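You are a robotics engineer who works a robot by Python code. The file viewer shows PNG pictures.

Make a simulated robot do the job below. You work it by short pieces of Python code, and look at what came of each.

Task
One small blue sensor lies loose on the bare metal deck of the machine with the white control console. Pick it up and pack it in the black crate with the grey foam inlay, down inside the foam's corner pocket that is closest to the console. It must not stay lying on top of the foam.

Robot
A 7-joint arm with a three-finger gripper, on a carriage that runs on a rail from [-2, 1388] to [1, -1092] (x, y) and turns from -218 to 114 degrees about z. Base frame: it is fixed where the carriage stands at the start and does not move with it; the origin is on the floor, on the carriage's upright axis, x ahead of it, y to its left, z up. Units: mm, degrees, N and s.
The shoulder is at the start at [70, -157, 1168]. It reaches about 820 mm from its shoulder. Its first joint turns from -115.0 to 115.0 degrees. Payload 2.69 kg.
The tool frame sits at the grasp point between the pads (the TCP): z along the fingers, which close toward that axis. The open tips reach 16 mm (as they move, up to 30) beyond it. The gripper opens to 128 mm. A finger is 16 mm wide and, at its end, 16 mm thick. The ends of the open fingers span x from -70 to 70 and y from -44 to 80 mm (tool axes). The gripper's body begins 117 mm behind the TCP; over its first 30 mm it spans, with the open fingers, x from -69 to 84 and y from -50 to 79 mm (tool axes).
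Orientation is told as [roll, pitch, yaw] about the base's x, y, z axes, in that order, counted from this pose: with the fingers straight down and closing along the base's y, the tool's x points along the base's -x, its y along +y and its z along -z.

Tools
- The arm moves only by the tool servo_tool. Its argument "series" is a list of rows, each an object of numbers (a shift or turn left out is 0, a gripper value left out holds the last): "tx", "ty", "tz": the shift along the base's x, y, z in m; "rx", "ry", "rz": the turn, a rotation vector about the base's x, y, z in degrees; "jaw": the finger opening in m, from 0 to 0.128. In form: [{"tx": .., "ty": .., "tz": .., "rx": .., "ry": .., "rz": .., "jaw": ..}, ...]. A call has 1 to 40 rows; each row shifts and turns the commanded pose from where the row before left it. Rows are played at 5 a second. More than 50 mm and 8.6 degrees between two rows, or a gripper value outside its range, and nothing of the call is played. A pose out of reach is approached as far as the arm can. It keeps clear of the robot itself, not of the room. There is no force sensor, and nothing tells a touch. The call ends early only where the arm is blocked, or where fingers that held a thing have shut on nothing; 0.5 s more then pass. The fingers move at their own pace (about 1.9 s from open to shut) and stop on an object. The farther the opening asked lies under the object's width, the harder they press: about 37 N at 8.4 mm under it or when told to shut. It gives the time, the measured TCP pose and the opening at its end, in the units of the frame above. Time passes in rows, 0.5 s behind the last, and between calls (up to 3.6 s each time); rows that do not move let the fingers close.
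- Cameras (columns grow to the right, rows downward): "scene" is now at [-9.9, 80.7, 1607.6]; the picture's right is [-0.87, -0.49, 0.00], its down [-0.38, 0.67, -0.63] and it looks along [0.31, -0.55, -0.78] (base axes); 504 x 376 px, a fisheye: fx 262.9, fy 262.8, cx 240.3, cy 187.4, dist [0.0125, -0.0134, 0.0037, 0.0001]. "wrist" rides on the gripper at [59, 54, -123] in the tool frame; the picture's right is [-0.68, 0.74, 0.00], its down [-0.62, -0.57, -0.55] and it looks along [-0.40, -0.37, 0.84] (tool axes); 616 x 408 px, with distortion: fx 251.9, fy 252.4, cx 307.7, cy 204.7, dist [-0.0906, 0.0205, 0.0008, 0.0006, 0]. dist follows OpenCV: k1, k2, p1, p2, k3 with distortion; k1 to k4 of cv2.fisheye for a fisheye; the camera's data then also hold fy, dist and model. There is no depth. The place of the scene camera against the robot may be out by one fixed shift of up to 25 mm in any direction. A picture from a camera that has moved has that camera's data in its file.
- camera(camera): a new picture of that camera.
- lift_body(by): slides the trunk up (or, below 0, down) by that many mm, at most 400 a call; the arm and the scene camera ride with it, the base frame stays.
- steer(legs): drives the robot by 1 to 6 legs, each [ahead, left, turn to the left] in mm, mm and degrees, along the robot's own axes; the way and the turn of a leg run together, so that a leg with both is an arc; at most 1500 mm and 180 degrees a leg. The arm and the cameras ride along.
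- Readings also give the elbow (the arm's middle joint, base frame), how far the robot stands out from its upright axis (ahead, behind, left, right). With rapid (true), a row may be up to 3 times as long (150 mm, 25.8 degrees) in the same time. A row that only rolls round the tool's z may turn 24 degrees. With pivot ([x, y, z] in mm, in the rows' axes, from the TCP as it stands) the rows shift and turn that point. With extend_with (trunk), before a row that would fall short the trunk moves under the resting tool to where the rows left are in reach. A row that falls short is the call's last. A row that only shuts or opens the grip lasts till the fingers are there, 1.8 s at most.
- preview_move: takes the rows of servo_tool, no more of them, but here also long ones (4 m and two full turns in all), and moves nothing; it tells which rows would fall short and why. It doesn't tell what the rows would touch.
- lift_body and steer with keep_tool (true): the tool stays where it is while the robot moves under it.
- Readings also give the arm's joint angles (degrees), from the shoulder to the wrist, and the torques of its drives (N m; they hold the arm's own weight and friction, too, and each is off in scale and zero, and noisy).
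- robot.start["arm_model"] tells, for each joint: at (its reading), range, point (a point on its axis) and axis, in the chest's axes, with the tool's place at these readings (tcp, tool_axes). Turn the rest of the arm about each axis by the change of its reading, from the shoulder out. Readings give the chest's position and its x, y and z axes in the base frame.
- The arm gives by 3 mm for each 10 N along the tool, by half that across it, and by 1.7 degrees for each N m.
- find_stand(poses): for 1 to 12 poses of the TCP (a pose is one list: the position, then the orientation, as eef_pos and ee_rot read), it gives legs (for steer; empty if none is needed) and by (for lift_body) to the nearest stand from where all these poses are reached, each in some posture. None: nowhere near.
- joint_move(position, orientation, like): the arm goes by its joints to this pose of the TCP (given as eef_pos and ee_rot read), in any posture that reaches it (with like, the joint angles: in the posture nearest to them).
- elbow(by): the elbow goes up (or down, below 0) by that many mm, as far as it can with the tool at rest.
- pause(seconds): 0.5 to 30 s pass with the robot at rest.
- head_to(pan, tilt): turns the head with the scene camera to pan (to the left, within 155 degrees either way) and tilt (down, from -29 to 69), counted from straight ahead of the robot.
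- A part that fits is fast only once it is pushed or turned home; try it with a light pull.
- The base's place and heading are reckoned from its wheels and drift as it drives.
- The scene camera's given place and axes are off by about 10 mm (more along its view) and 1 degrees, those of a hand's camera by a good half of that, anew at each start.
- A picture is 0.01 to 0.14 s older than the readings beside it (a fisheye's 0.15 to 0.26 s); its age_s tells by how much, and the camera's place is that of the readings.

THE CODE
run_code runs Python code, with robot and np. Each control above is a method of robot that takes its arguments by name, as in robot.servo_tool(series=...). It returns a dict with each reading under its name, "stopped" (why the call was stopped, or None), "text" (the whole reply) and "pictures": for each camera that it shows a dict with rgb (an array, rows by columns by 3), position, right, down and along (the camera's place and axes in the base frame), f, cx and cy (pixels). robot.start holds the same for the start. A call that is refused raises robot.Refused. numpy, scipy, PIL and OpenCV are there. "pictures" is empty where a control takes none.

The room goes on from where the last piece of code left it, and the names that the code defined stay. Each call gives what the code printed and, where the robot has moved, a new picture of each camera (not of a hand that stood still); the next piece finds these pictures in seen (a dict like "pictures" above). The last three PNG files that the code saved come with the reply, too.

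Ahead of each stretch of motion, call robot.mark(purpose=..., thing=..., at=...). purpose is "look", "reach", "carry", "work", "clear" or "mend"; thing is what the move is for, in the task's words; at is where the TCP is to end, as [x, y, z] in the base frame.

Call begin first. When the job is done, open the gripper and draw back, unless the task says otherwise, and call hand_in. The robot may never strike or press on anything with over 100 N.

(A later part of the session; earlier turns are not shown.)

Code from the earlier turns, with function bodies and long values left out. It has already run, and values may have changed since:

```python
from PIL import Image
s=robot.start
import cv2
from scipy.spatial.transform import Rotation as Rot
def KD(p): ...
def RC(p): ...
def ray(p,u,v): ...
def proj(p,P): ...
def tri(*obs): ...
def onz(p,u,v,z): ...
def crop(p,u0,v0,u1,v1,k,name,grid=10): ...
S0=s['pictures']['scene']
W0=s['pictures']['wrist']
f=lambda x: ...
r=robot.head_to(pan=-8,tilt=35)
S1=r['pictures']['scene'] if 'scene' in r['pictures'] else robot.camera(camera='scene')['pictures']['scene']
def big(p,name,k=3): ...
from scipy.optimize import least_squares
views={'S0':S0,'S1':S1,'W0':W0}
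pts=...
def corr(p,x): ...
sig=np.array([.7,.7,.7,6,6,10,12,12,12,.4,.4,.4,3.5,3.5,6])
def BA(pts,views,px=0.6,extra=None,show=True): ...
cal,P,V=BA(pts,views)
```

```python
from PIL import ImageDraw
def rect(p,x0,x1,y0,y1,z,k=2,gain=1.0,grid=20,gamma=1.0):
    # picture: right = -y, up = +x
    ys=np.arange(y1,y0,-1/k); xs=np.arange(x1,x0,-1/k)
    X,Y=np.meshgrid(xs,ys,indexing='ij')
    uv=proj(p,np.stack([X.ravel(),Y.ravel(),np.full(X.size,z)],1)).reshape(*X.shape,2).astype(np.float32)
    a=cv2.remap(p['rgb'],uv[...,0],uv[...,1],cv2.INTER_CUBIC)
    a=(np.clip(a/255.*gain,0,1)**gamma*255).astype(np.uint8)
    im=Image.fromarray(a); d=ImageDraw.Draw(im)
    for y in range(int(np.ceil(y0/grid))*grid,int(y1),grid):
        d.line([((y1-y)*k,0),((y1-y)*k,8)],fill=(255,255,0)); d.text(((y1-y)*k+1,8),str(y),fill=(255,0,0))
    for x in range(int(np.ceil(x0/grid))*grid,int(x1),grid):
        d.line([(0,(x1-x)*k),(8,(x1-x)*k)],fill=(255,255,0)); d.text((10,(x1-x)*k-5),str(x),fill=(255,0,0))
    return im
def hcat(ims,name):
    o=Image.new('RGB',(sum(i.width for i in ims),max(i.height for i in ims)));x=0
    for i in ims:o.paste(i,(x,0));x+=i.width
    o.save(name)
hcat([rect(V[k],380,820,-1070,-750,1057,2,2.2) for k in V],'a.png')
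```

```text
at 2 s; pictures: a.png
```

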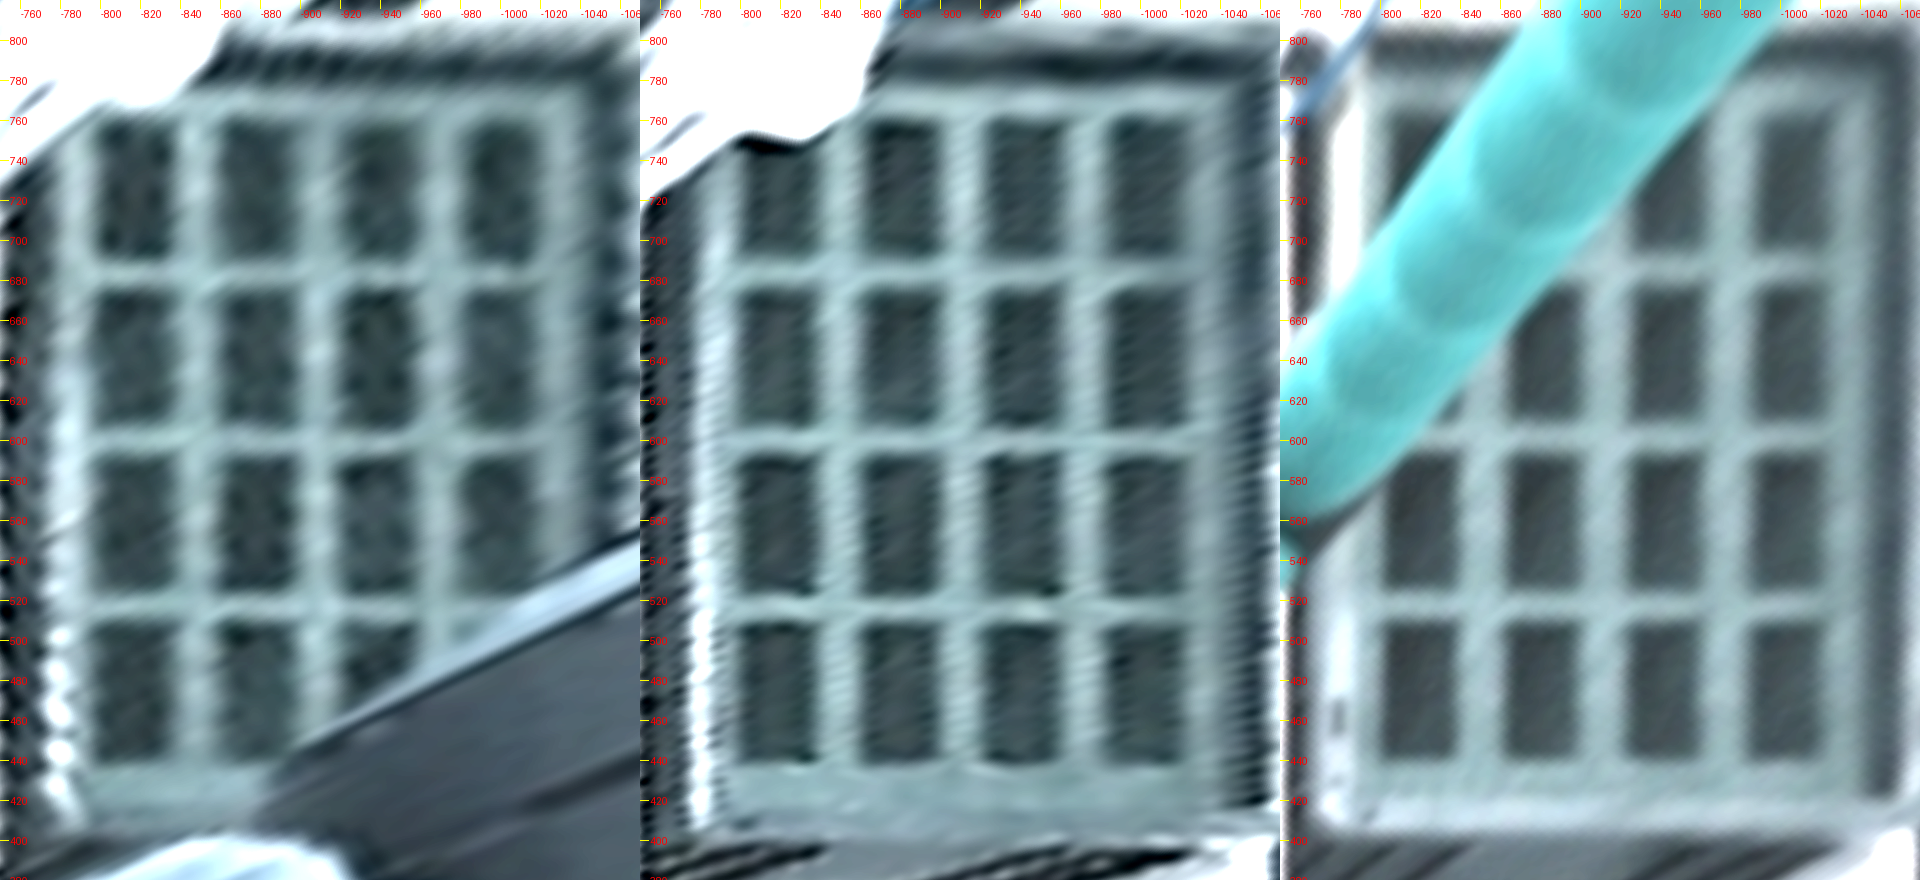

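```python
WT={**W0,'position':np.array([59,54,-123.])}
def Rtool(rot): return Rot.from_euler('xyz',rot,degrees=True).as_matrix()@np.diag([-1,1,-1.])
def eul(R): return Rot.from_matrix(R@np.diag([-1,1,-1.])).as_euler('xyz',degrees=True)
R0=Rtool(s['ee_rot']); T0=np.array(s['eef_pos'])
WT['position']=R0.T@(W0['position']-T0)
for k in('right','down','along'):WT[k]=R0.T@W0[k]
print(WT['position'])
def onfinger(p,u,v,ang,off=0):
    e=np.array([np.cos(np.radians(ang)),np.sin(np.radians(ang)),0]); n=np.array([-e[1],e[0],0])
    o,d=ray(p,u,v); sgn=np.sign(o@n); t=(sgn*off-o@n)/(d@n); X=o+t*d
    return round(X@e,1),round(X[2],1),round(t,1)
print('f1 tip',onfinger(WT,f(1220),f(360),90),'k1',onfinger(WT,f(1322),f(347),90,9),'k2',onfinger(WT,f(1560),f(462),90,11))
print('f3 tip',onfinger(WT,f(555),f(487),330),'k1',onfinger(WT,f(402),f(530),330,9),'k2',onfinger(WT,f(160),f(715),330,11))
am=s['arm_model']
def FK(q,chest):
    R=np.eye(3);t=np.zeros(3);J=[]
    for i in range(7):
        p=np.array(am['point'][i]);a=np.array(am['axis'][i]);a=a/np.linalg.norm(a)
        J.append(R@p+t+chest)
        Ri=Rot.from_rotvec(a*np.radians(q[i]-am['at'][i])).as_matrix()
        t=R@(p-Ri@p)+t;R=R@Ri
    return R@np.array(am['tcp'])+t+chest, R@np.array(am['tool_axes']).T, np.array(J)
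lo,hi=np.array(am['range']).T
def IK(T,R,chest,q0,w=0.02):
    def res(q):
        t,Rr,_=FK(q,chest); return np.concatenate([t-T,Rot.from_matrix(Rr@R.T).as_rotvec()*300,w*(q-q0)])
    o=least_squares(res,np.clip(q0,lo+1,hi-1),bounds=(lo,hi)); return o.x,np.linalg.norm(o.fun[:6])
yaw=-10
Rg=Rtool([66,0,yaw]); print(Rg.round(2))
print(robot.find_stand(poses=[[628,45,890,66,0,yaw],[475,-800,1095,-10,0,0],[475,-800,1180,-10,0,0]]))
for yb in(-300,-400,-500):
    ch=np.array([0,yb,1187.5]);q=np.array(s['joint angles'])
    Ts=[T0+[0,yb,0],np.array([600,-40,1050.]),np.array([628,45,890.]),np.array([600,-40,1100.]),np.array([475,-800,1180.]),np.array([475,-800,1095.])]
    Rs=[R0,Rg,Rg,Rg,Rtool([-10,0,0]),Rtool([-10,0,0])]
    print('yb',yb)
    for i in range(1,len(Ts)):
        rv=Rot.from_matrix(Rs[i]@Rs[i-1].T).as_rotvec();em=0
        for a in np.linspace(0,1,15)[1:]:
            q,e=IK(Ts[i-1]*(1-a)+Ts[i]*a,Rot.from_rotvec(rv*a).as_matrix()@Rs[i-1],ch,q);em=max(e,em)
        J=FK(q,ch)[2]
        print(i,q.round(),round(em,1),'sh',J[2].round(),'el',J[3].round(),'wr',J[5].round())
```

```text
[  59.68366258   54.9834876  -124.10050972]
f1 tip (np.float64(70.3), np.float64(8.3), np.float64(146.0)) k1 (np.float64(77.0), np.float64(-27.9), np.float64(110.9)) k2 (np.float64(77.7), np.float64(-71.1), np.float64(75.5))
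f3 tip (np.float64(76.2), np.float64(10.9), np.float64(164.1)) k1 (np.float64(83.3), np.float64(-28.5), np.float64(131.6)) k2 (np.float64(82.9), np.float64(-72.0), np.float64(102.9))
[[-0.98  0.07  0.16]
 [ 0.17  0.4   0.9 ]
 [ 0.    0.91 -0.41]]
{'stopped': None, 'text': 'legs: [[0.6, -450.5, 0.0], [0.0, 0.0, 60.0]]\nby: 0.0', 'legs': [[0.6, -450.5, 0.0], [0.0, 0.0, 60.0]], 'by': 0.0, 'pictures': {}}
yb -300
1 [ -9.  11.  44. 115.  66.  77. -89.] 0.0 sh [ 215. -276. 1188.] el [ 440. -287. 1369.] wr [ 556. -292. 1164.]
2 [-16.   9.  76.  90.  81.  74. -96.] 0.0 sh [ 211. -256. 1188.] el [ 496. -219. 1222.] wr [ 584. -207. 1004.]
3 [ -8.  11.  36. 115.  62.  77. -80.] 0.0 sh [ 215. -278. 1188.] el [ 411. -286. 1400.] wr [ 556. -292. 1214.]
4 [ 47.   0.  52.  16. -55. 131. -97.] 3.0 sh [ 166. -416. 1188.] el [ 335. -599. 1335.] wr [ 472. -748. 1454.]
5 [ 80. -43.  69.   2. -55. 130. -87.] 0.7 sh [  87. -455. 1188.] el [ 310. -625. 1260.] wr [ 475. -751. 1371.]
yb -400
1 [-30.  25.  46. 109.  72.  73. -83.] 0.0 sh [ 196. -321. 1188.] el [ 427. -302. 1361.] wr [ 556. -292. 1164.]
2 [-34.  19.  79.  79.  85.  69. -86.] 0.0 sh [ 191. -313. 1188.] el [ 469. -238. 1208.] wr [ 584. -207. 1004.]
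3 [-29.  24.  38. 109.  68.  73. -74.] 0.0 sh [ 197. -323. 1188.] el [ 401. -305. 1392.] wr [ 556. -292. 1214.]
4 [ 26.  20.  27.  66. -36.  97. -75.] 0.0 sh [ 202. -468. 1188.] el [ 312. -583. 1429.] wr [ 475. -751. 1456.]
5 [ 20.  28.  29.  82. -28.  73. -65.] 0.0 sh [ 207. -454. 1188.] el [ 321. -580. 1422.] wr [ 475. -751. 1371.]
yb -500
1 [  8. -42.  52.  93. 100.  54. -69.] 0.0 sh [ 216. -521. 1188.] el [ 422. -382. 1336.] wr [ 556. -292. 1164.]
2 [ -9. -27.  86.  57. 101.  51. -67.] 0.0 sh [ 215. -475. 1188.] el [ 448. -305. 1170.] wr [ 584. -207. 1004.]
3 [  6. -40.  45.  94.  94.  51. -60.] 0.0 sh [ 216. -518. 1188.] el [ 406. -392. 1366.] wr [ 556. -292. 1214.]
4 [ 44. -19.  13.  87. -36.  91. -50.] 0.0 sh [ 172. -610. 1188.] el [ 261. -652. 1460.] wr [ 475. -751. 1456.]
5 [ 46. -22.  16. 103. -29.  67. -37.] 0.0 sh [ 169. -613. 1188.] el [ 274. -660. 1453.] wr [ 475. -751. 1371.]
at 2 s; pictures: scene, wrist
```

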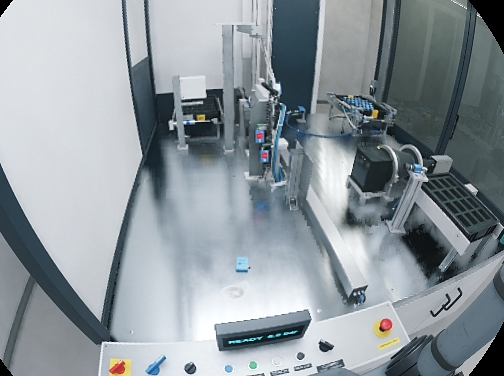

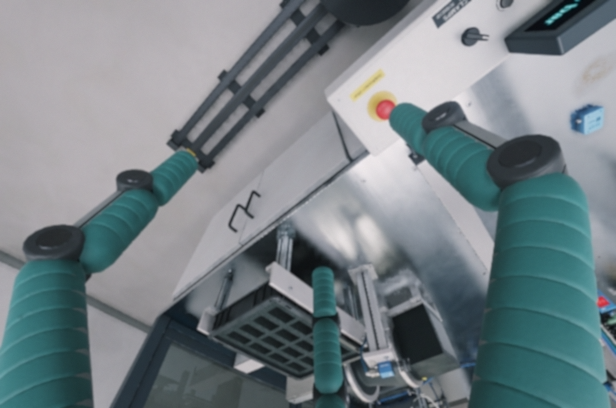

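```python
robot.mark(purpose="reach",thing="blue sensor (stand that serves sensor and crate)",at=[131,-807,1322])
r=robot.steer(legs=[[0,-400,0]])
print(r['text']); r2=r
S2=robot.camera(camera='scene')['pictures']['scene'];W2=robot.camera(camera='wrist')['pictures']['wrist']
big(S2,'a.png');big(W2,'b.png')
for p in(S2,W2):print({k:v for k,v in p.items() if k!='rgb'})
```

```text
time: 4.7
eef_pos: [129.0, -806.6, 1322.0]
ee_rot: [-0.2, 0.0, -0.3]
grip_width: 128.0
joint angles: [86.3, -10.0, 5.2, 59.6, -65.2, 154.0, -141.4]
joint torques: [0.02, -0.07, -9.06, -6.47, 0.09, -0.08, 0.04]
elbow: [82.2, -613.5, 1471.5]
trunk travel left (down, up): [-805.0, 185.0]
robot x, y, heading: [1.9, -398.4, -0.3]
stands out: [219.0, 219.0, 1998.0, 903.0]
chest position: [-0.9, -399.5, 1188.2]
chest axes: [[1.0, -0.0044, -0.0001], [0.0044, 1.0, -0.0002], [0.0001, 0.0002, 1.0]]
head pan, tilt: [-8.0, 34.9]
{'position': array([  60.6, -247.4, 1638.8]), 'right': array([-1.427e-01, -9.898e-01,  2.000e-04]), 'down': array([-0.567 ,  0.0815, -0.8197]), 'along': array([ 0.8113, -0.1171, -0.5728]), 'f': 262.9, 'cx': 240.3, 'cy': 187.4, 'fy': 262.8, 'dist': array([ 0.0125, -0.0134,  0.0037,  0.0001]), 'model': 'fisheye', 'age_s': 0.181}
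{'position': array([  70.7, -752.2, 1445.5]), 'right': array([6.810e-01, 7.322e-01, 1.000e-04]), 'down': array([ 0.6113, -0.5685,  0.5506]), 'along': array([ 0.4032, -0.3749, -0.8348]), 'f': 251.9, 'cx': 307.7, 'cy': 204.7, 'fy': 252.4, 'dist': array([-0.0906,  0.0205,  0.0008,  0.0006,  0.    ]), 'model': 'radial', 'age_s': 0.026}
at 5 s; pictures: scene, wrist, a.png, b.png
```

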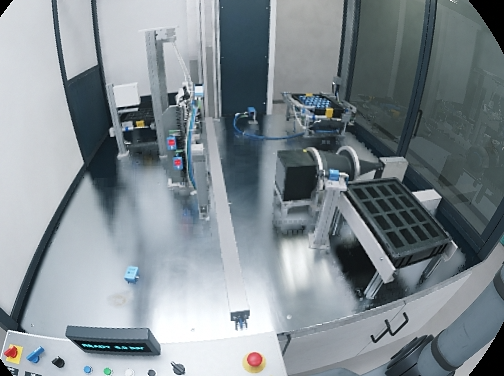

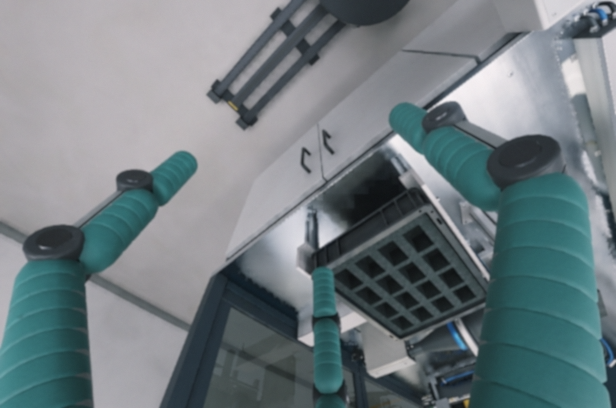

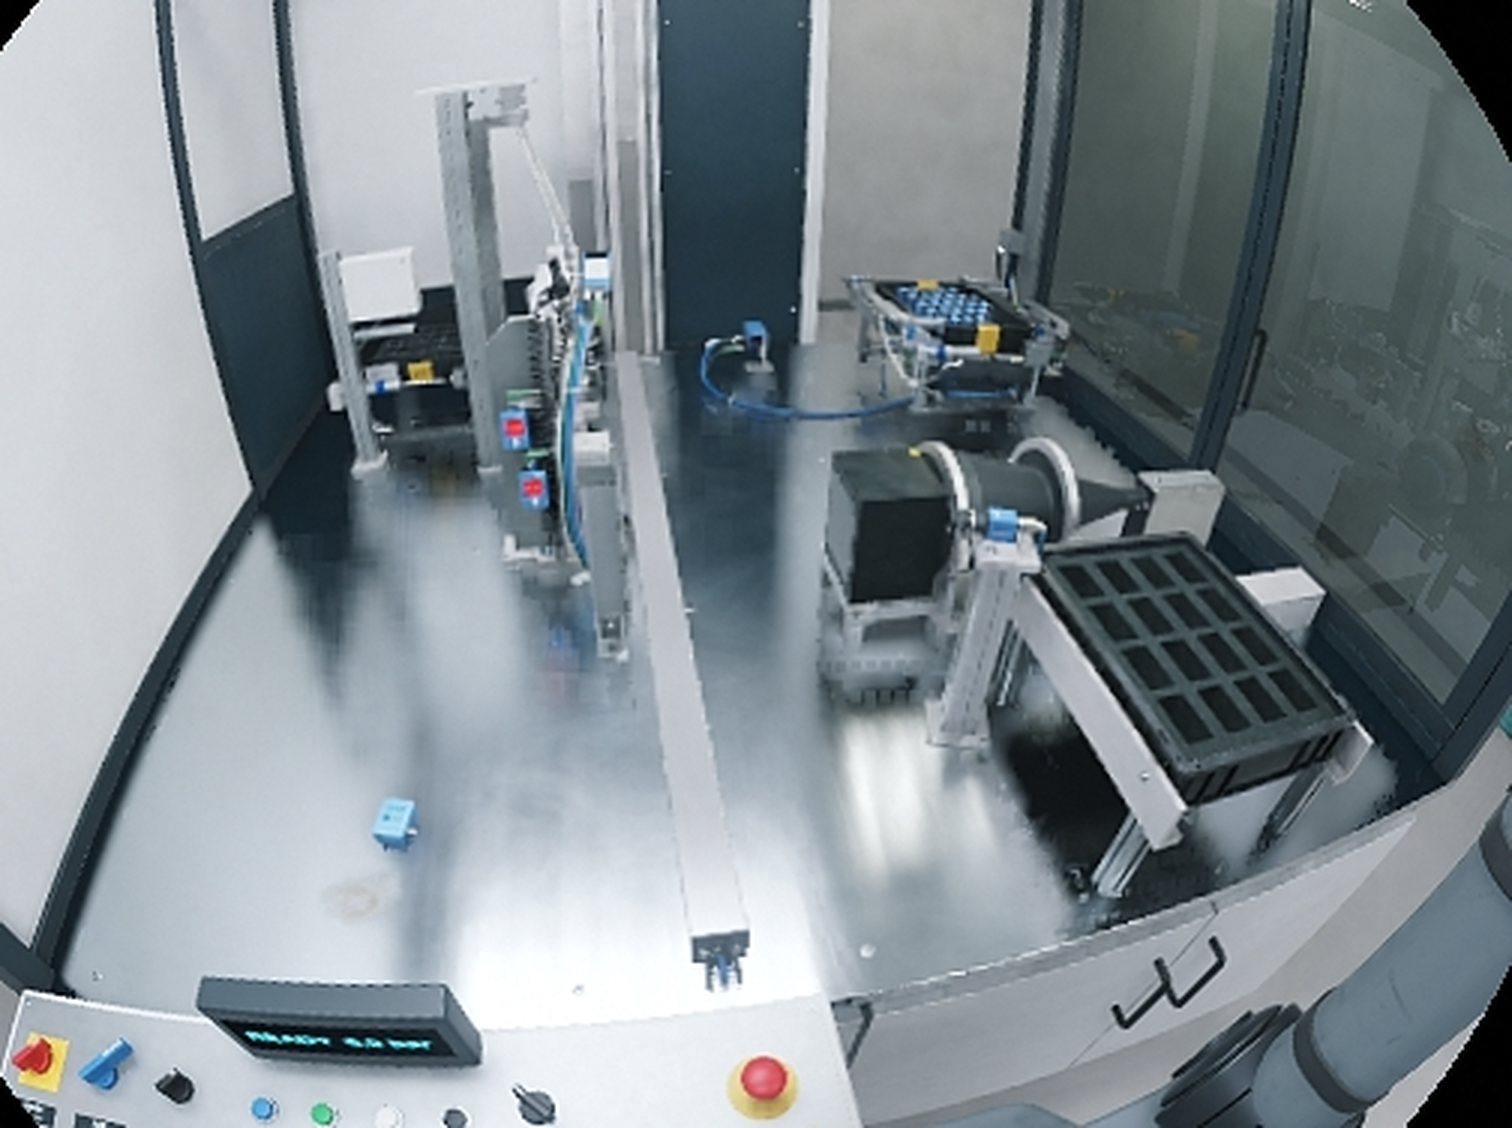

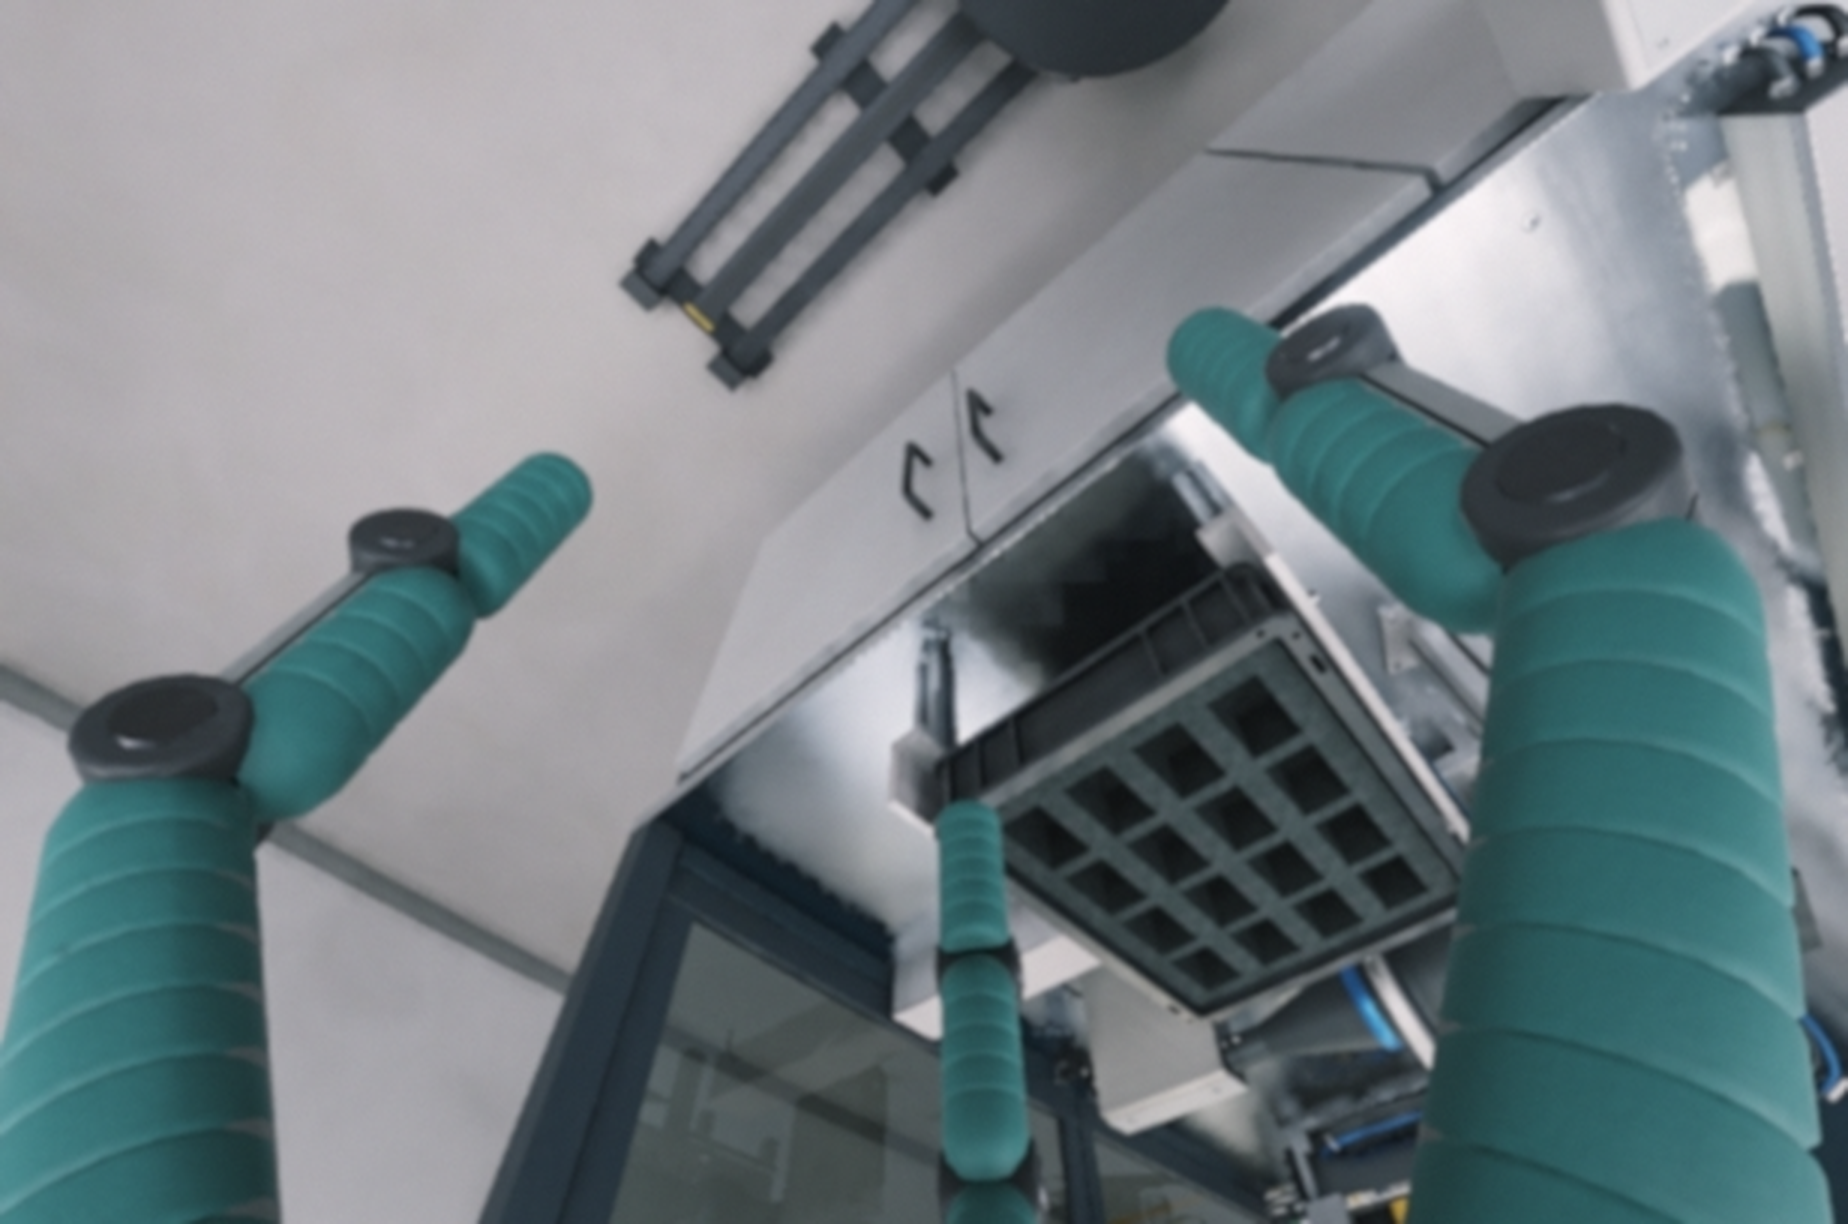

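```python
def avg(cam,n=6):
    ps=[robot.camera(camera=cam)['pictures'][cam] for _ in range(n)]
    p=dict(ps[-1]); p['f32']=np.mean([q['rgb'].astype(np.float32) for q in ps],0); p['rgb']=np.round(p['f32']).astype(np.uint8); return p
W2=avg('wrist');S2=avg('scene')
def gain(p,g): return {**p,'rgb':np.clip(p.get('f32',p['rgb'].astype(np.float32))*g,0,255).astype(np.uint8)}
crop(gain(W2,2.0),370,180,470,280,11,'a.png');crop(gain(S2,1.6),335,170,465,290,9,'b.png');crop(S2,112,255,152,295,22,'c.png')
```

```text
at 5 s; pictures: a.png, b.png, c.png
```

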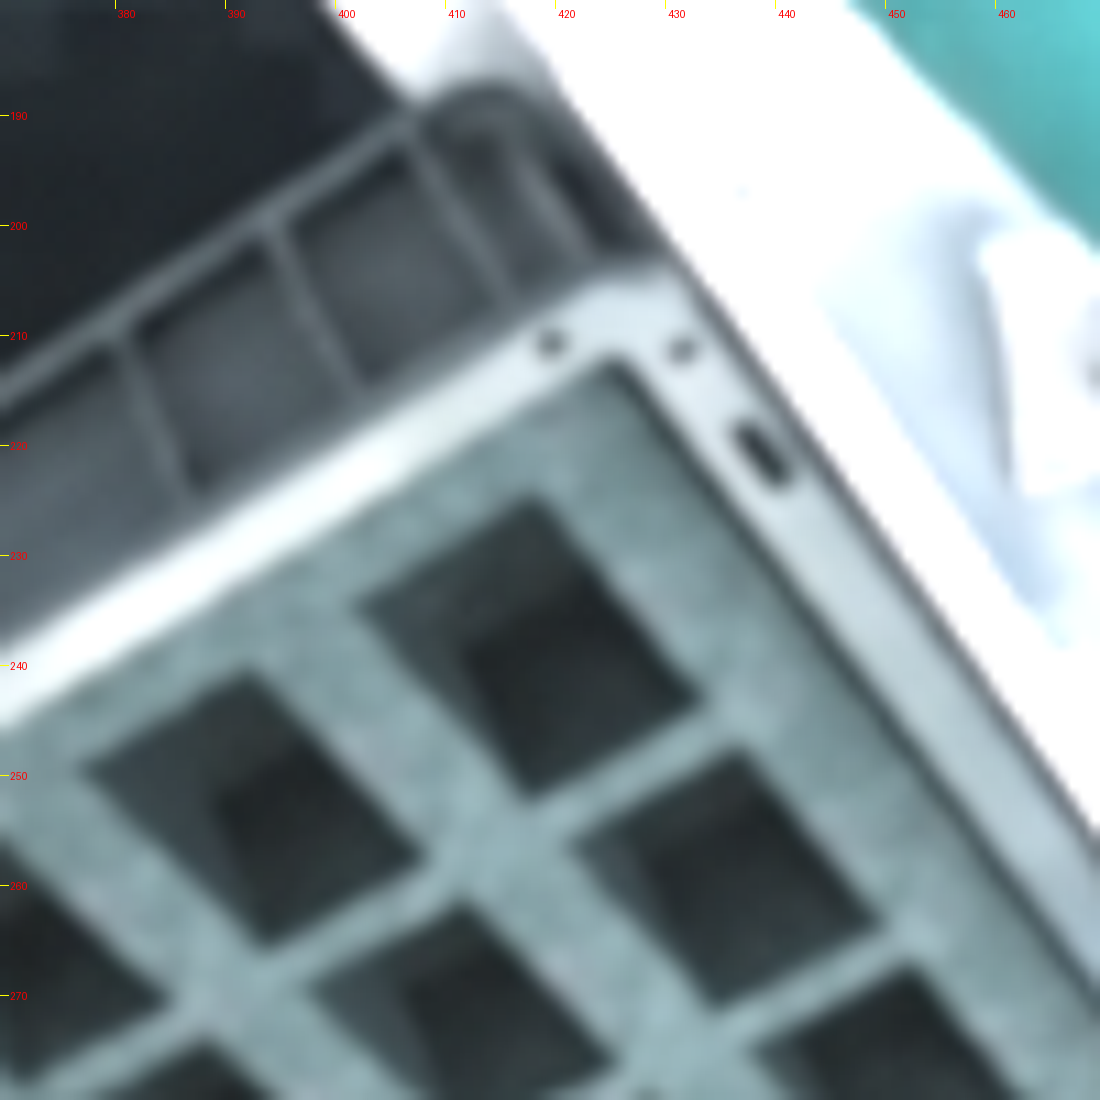

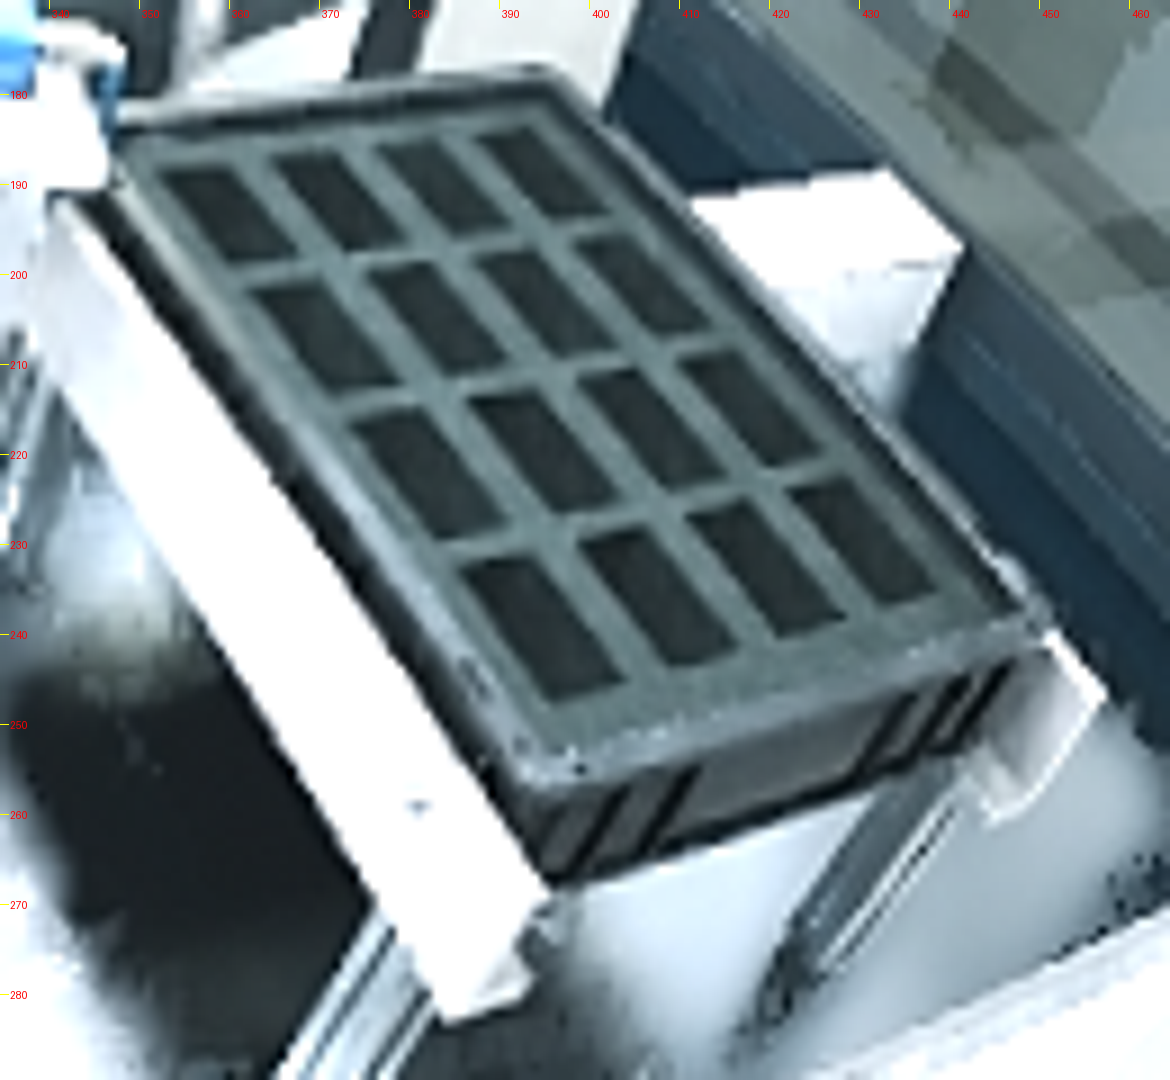

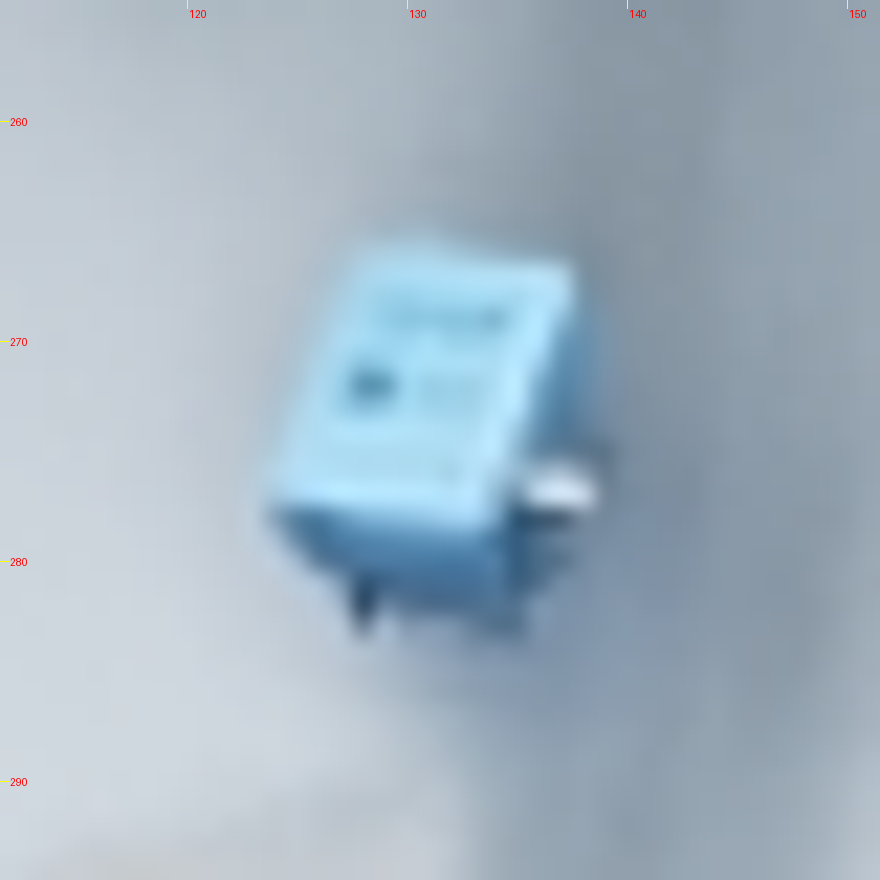

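```python
views.update(S2=S2,W2=W2)
w=lambda x,y:(370+x/11-.5,180+y/11-.5); c=lambda x,y:(335+x/9-.5,170+y/9-.5); e=lambda x,y:(112+x/22-.5,255+y/22-.5)
pts['mark']['S2']=e(372,385)
pts['s_nr']['S2']=e(500,530);pts['s_nl']['S2']=e(265,505);pts['s_fr']['S2']=e(578,262);pts['s_fl']['S2']=e(345,240)
pts['sidescrew']['S2']=c(418,805);pts['railtop']['S2']=c(551,893)
pts['estop']['S2']=(f(763),f(1075));pts['screw1']['S2']=(f(578),f(990));pts['screw2']['S2']=(f(867),f(950));pts['screw2']['W2']=(f(1531),f(221))
pts['disp']['S2']=(f(445),f(984))
pts['pA']={'W2':w(532,488),'S2':c(548,705),'W0':(276.5,306.3)}
pts['pB']={'W2':w(350,605),'S2':c(627,685),'W0':(267.5,312)}
pts['pC']={'W2':w(524,808),'S2':c(528,552),'W0':(285.5,322.5)}
pts['pD']={'W2':w(710,700),'S2':c(455,567),'W0':(294.5,317.5)}
pts['pfar']['S2']=c(534,125);pts['pright']['S2']=c(940,591)
pts['hole1']={'W2':w(550,344),'W0':(195+528/7-.5,255+321/7-.5),'S2':c(578,767)}
pts['hole2']={'W2':w(682,349),'W0':(195+592/7-.5,255+323/7-.5),'S2':c(520,743)}
pts['slot']={'W2':w(765,455),'W0':(195+655/7-.5,255+364/7-.5),'S2':c(472,678)}
pts['duct1']={'S2':(f(693),f(936)),'S1':(f(1060),f(864)),'S0':(f(537),f(571))}
pts['duct2']={'S2':(f(748),f(929)),'S1':(f(1103),f(855)),'S0':(f(566),f(539))}
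pts['postsens']={'S2':(f(1002),f(520)),'S1':(f(1252),f(503)),'S0':(f(523),f(175)),'W0':(f(1158),f(1112))}
cal,P,V=BA(pts,views)
zf=np.mean([P[k][2] for k in('pA','pB','pC','pD')]);print(zf)
for k in('pA','pB','pC','pD'):print(k,onz(V['W2'],*pts[k]['W2'],zf))
for dz in(20,25,30,35,40):print(dz,onz(V['W2'],*w(458,652),zf-dz))
hcat([rect(V[k],360,620,-920,-700,zf,3,2.0) for k in('W2','S2','W0')],'a.png')
hcat([rect(V[k],580,680,15,105,P['mark'][2],5,1.0,10) for k in('S0','S1','S2','W0')],'b.png')
```

```text
cal [ -0.62   0.61   0.29  -2.42   4.57  -4.35  -2.32  -0.96 -13.31  -0.28
   0.09  -0.62   0.15   0.64  -2.3 ] 
sd [0.15 0.14 0.08 2.78 4.95 4.85 4.56 4.91 7.91 0.21 0.22 0.11 3.37 3.41
 5.69] cost 22.13742852764998
mark [625.8  69.9 880.6] [4.9 4.9 6.2] {'S0': 0.2, 'S1': 0.1, 'W0': 0.1, 'S2': 0.1}
sidescrew [ 425.7 -734.6 1042.6] [5.7 6.5 7.6] {'S0': 0.5, 'S1': 0.5, 'W0': 0.4, 'S2': 0.3}
railtop [ 371.7 -754.3 1052.6] [5.5 7.1 7.8] {'S0': 0.6, 'S1': 0.4, 'W0': 0.4, 'S2': 0.4}
railbot [ 367.3 -739.9  990.2] [5.7 7.5 8.5] {'S0': 0.1, 'S1': 0.3, 'W0': 0.2}
estop [ 259.1 -314.8  930.8] [4.4 4.3 6.2] {'S0': 0.1, 'S1': 0.4, 'W0': 0.6, 'S2': 0.5}
screw1 [ 399.2 -154.5  860.4] [4.7 4.6 6.2] {'S0': 0.3, 'S1': 0.5, 'W0': 0.5, 'S2': 0.5}
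screw2 [ 399.9 -455.4  859.7] [4.4 4.6 5.6] {'S0': 0.3, 'S1': 0.5, 'W0': 0.2, 'S2': 0.4, 'W2': 0.1}
ccorner [ 343.5 -391.6  895.4] [4.8 4.5 7. ] {'S0': 0.9, 'S1': 0.8, 'W0': 0.1}
pA [ 439.6 -796.  1060.5] [4.7 4.3 5.9] {'W2': 0.1, 'S2': 0.3, 'W0': 0.3}
pB [ 441.9 -834.9 1059.4] [4.8 4.3 6. ] {'W2': 0.1, 'S2': 0.7, 'W0': 0.5}
pC [ 512.  -836.  1058.4] [5.  4.4 6.1] {'W2': 0.3, 'S2': 0.4, 'W0': 0.1}
pD [ 506.7 -794.8 1062.9] [4.9 4.4 6. ] {'W2': 0.2, 'S2': 0.2, 'W0': 0.4}
pfar [  755.7 -1012.   1066.5] [ 9.5 10.9  8.6] {'S0': 0.3, 'S1': 0.5, 'W0': 0.2, 'S2': 0.4}
pright [  440.2 -1012.1  1062.6] [ 8.1 13.8 10.1] {'S1': 0.4, 'W0': 0.4, 'S2': 0.6}
s_nr [596.   45.7 878. ] [4.9 4.9 6.1] {'S0': 0.1, 'S1': 0.1, 'W0': 0.2, 'S2': 0.4}
s_nl [603.5  85.9 878.9] [4.9 4.9 6.1] {'S0': 0.2, 'S1': 0.5, 'W0': 0.3, 'S2': 0.2}
s_fl [656.6  76.8 880. ] [5.  5.  6.3] {'S0': 0.5, 'S1': 0.5, 'W0': 0.4, 'S2': 0.5}
s_fr [650.8  36.6 879.2] [5.  4.9 6.3] {'S0': 0.2, 'S1': 0.5, 'W0': 0.1, 'S2': 0.1}
disp [ 333.7  -62.5 1022.8] [4.3 4.5 5.6] {'S0': 0.9, 'S1': 0.4, 'W0': 0.4, 'S2': 0.7}
hole1 [ 402.  -777.4 1072.9] [4.6 4.2 5.8] {'W2': 0.1, 'W0': 0.3, 'S2': 0.3}
hole2 [ 417.4 -760.8 1073.5] [4.6 4.2 5.8] {'W2': 0.2, 'W0': 0.4, 'S2': 0.2}
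slot [ 448.3 -760.2 1073.6] [4.7 4.3 5.8] {'W2': 0.1, 'W0': 0.3, 'S2': 0.3}
duct1 [ 420.6 -275.8  914.5] [5.1 4.9 7.2] {'S2': 0.2, 'S1': 0.6, 'S0': 0.5}
duct2 [ 418.1 -329.7  916.3] [5.  5.  7.2] {'S2': 0.2, 'S1': 0.1, 'S0': 0.3}
postsens [ 712.9 -667.3 1170.1] [6.4 5.4 6.4] {'S2': 0.3, 'S1': 0.1, 'S0': 0.7, 'W0': 0.2}
1060.3048531568015
pA [ 439.6 -796.1 1060.3]
pB [ 441.1 -834.9 1060.3]
pC [ 510.8 -835.9 1060.3]
pD [ 510.1 -795.1 1060.3]
20 [ 485.7 -829.4 1040.3]
25 [ 490.8 -830.3 1035.3]
30 [ 495.9 -831.3 1030.3]
35 [ 501.  -832.2 1025.3]
40 [ 506.1 -833.2 1020.3]
at 5 s; pictures: a.png, b.png
```

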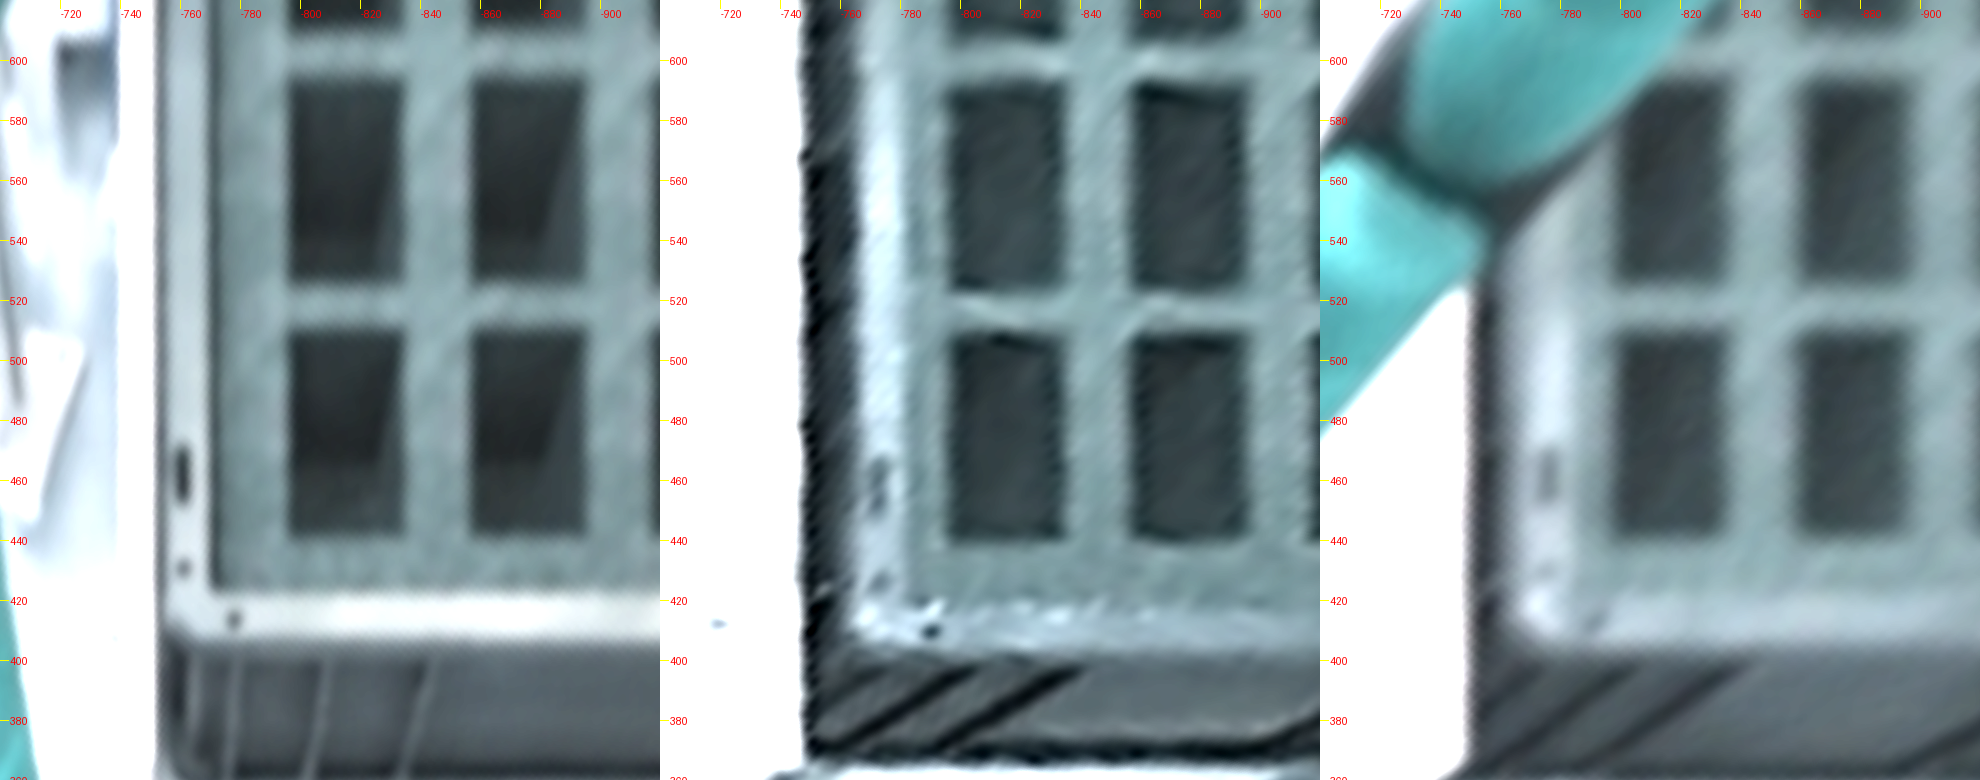

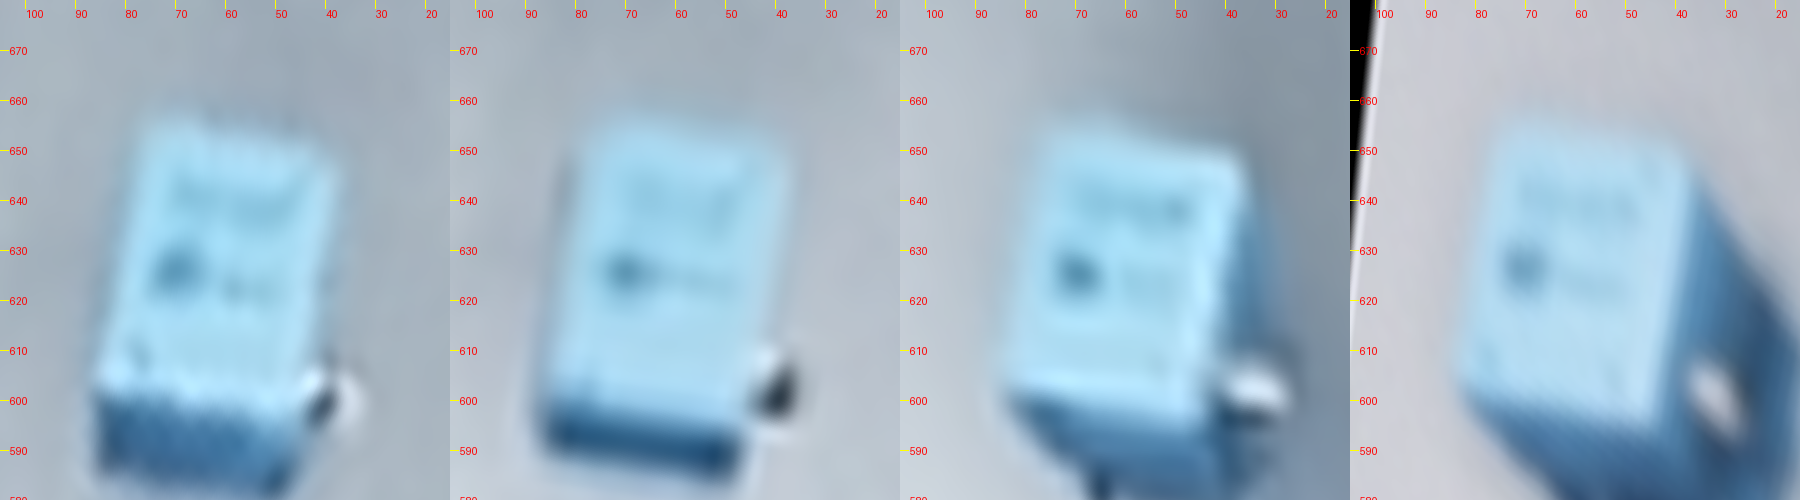

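```python
print('deck corner',onz(V['S2'],f(1435),f(790),860),onz(V['W2'],f(660),f(810),860))
def smooth(t): return t*t*(3-2*t)
def prof(n,a=0.25):
    t=(np.arange(n)+.5)/n; v=np.minimum(1,np.minimum(t,1-t)/a); return np.concatenate([[0],np.cumsum(v)/v.sum()])
def bez(Ps,u):
    Ps=[np.array(p,float) for p in Ps]
    while len(Ps)>1: Ps=[a*(1-u)+b*u for a,b in zip(Ps,Ps[1:])]
    return Ps[0]
def path(Ps,Ra,Rb,n,ja=None,jb=None,r0=0,r1=1):
    rv=Rot.from_matrix(Rb@Ra.T).as_rotvec(); out=[]
    for u in prof(n):
        ur=np.clip((u-r0)/(r1-r0),0,1)
        out.append((bez(Ps,u),Rot.from_rotvec(rv*ur).as_matrix()@Ra,None if ja is None else ja+(jb-ja)*u))
    return out
def rows(ps):
    out=[]
    for (Ta,Ra,_),(Tb,Rb,j) in zip(ps,ps[1:]):
        d=(Tb-Ta)/1000; rv=np.degrees(Rot.from_matrix(Rb@Ra.T).as_rotvec())
        row=dict(zip(('tx','ty','tz','rx','ry','rz'),map(float,[*d,*rv])))
        if j is not None: row['jaw']=float(j)/1000
        out.append(row)
    print('rows',len(out),'max step',max(np.linalg.norm([q['tx'],q['ty'],q['tz']]) for q in out)*1000,max(np.linalg.norm([q['rx'],q['ry'],q['rz']]) for q in out))
    return out
def pose(r): return np.array(r['eef_pos'],float),Rtool(r['ee_rot'])
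Tc,Rc=pose(r2)
yaw=-9.6; Rg=Rtool([65,0,yaw])
Lx=np.array([np.cos(np.radians(yaw)),np.sin(np.radians(yaw)),0]);Wy=np.array([-Lx[1],Lx[0],0])
pinch=np.array([626.7,61.3,870.5])-6*Wy
Tg=pinch-Rg@np.array([0,-20.2,21.5]);print(Tg)
H1=Tg-Wy*70+[0,0,85]
ps=path([Tc,[400,-430,1260],H1],Rc,Rg,27,128,88)
rw=rows(ps)
print(robot.preview_move(series=rw)['text'])
q=np.array(r2['joint angles']);ch=np.array(r2['chest position'])
for i,(T,R,_) in enumerate(ps):
    q,er=IK(T,R,ch,q);J=FK(q,ch)[2]
    if i%3==0:print(i,T.round(),q.round(),round(er,1),'el',J[3].round(),'wr',J[5].round())
```

```text
deck corner [  350.  -1403.2   860. ] [  352.5 -1425.1   860. ]
[623.87348178  44.58862083 897.89370993]
rows 27 max step 50.761838500220506 3.247276825239755
every row is in reach
0 [ 129. -807. 1322.] [  86.  -10.    5.   60.  -65.  154. -141.] 0.0 el [  83. -615. 1471.] wr [ 129. -806. 1602.]
3 [ 147. -782. 1318.] [  84.  -11.    2.   65.  -64.  153. -137.] 0.0 el [  88. -599. 1474.] wr [ 146. -791. 1598.]
6 [ 199. -707. 1302.] [  75.  -11.   -6.   79.  -58.  151. -124.] 0.0 el [ 102. -556. 1477.] wr [ 195. -748. 1579.]
9 [ 275. -595. 1271.] [  56.   -4.  -14.   97.  -41.  141. -101.] 0.0 el [ 126. -501. 1475.] wr [ 266. -681. 1537.]
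12 [ 349. -481. 1230.] [ 33.   8. -16. 114. -19. 122. -79.] 0.0 el [ 156. -454. 1474.] wr [ 334. -609. 1478.]
15 [ 421. -365. 1180.] [ 12.  17.  -9. 126.   6.  96. -64.] 0.0 el [ 202. -426. 1477.] wr [ 399. -533. 1403.]
18 [ 490. -248. 1120.] [ -5.  20.   8. 131.  35.  73. -65.] 0.0 el [ 290. -405. 1467.] wr [ 461. -450. 1312.]
21 [ 555. -131. 1052.] [-18.  20.  34. 123.  63.  67. -81.] 0.0 el [ 396. -357. 1408.] wr [ 519. -361. 1207.]
24 [ 598.  -51. 1001.] [-24.  18.  52. 109.  76.  70. -88.] 0.0 el [ 449. -309. 1338.] wr [ 557. -297. 1129.]
27 [612. -24. 983.] [-25.  17.  58. 102.  79.  71. -88.] 0.0 el [ 461. -292. 1309.] wr [ 570. -275. 1101.]
at 5 s; pictures: scene, wrist
```

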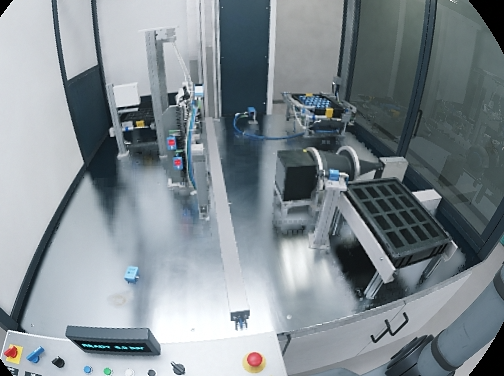

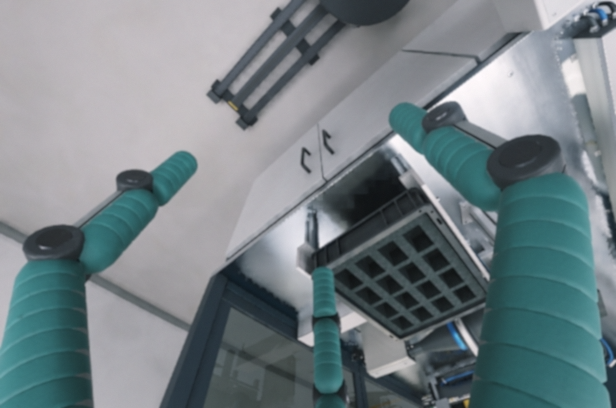

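```python
rw=rows(path([Tc,[480,-470,1270],H1],Rc,Rg,29,128,88))
print(robot.preview_move(series=rw)['text'])
robot.mark(purpose="reach",thing="blue sensor",at=[float(x) for x in Tg.round()])
r3=robot.servo_tool(series=rw);print(r3['text'])
W3=avg('wrist',4);S3=avg('scene',2);big(W3,'a.png');big(S3,'b.png')
```

```text
rows 29 max step 47.85250257800514 3.0235107283429166
every row is in reach
time: 10.8
eef_pos: [613.6, -23.3, 983.7]
ee_rot: [65.1, 0.0, -9.7]
grip_width: 89.7
joint angles: [-20.7, 9.4, 58.1, 103.4, 82.0, 70.6, -89.5]
joint torques: [-0.12, 0.25, -18.26, -4.27, 0.73, 2.2, -0.02]
elbow: [466.0, -297.7, 1309.9]
joints allow a turn about the tool's z of: [260.0, -80.0]
trunk travel left (down, up): [-805.0, 185.0]
robot x, y, heading: [1.9, -398.5, -0.3]
stands out: [669.0, 218.0, 1998.0, 903.0]
chest position: [-0.9, -399.8, 1188.2]
chest axes: [[1.0, -0.0044, 0.0], [0.0044, 1.0, 0.0], [0.0, 0.0, 1.0]]
head pan, tilt: [-8.0, 34.9]
at 11 s; pictures: scene, wrist, a.png, b.png
```

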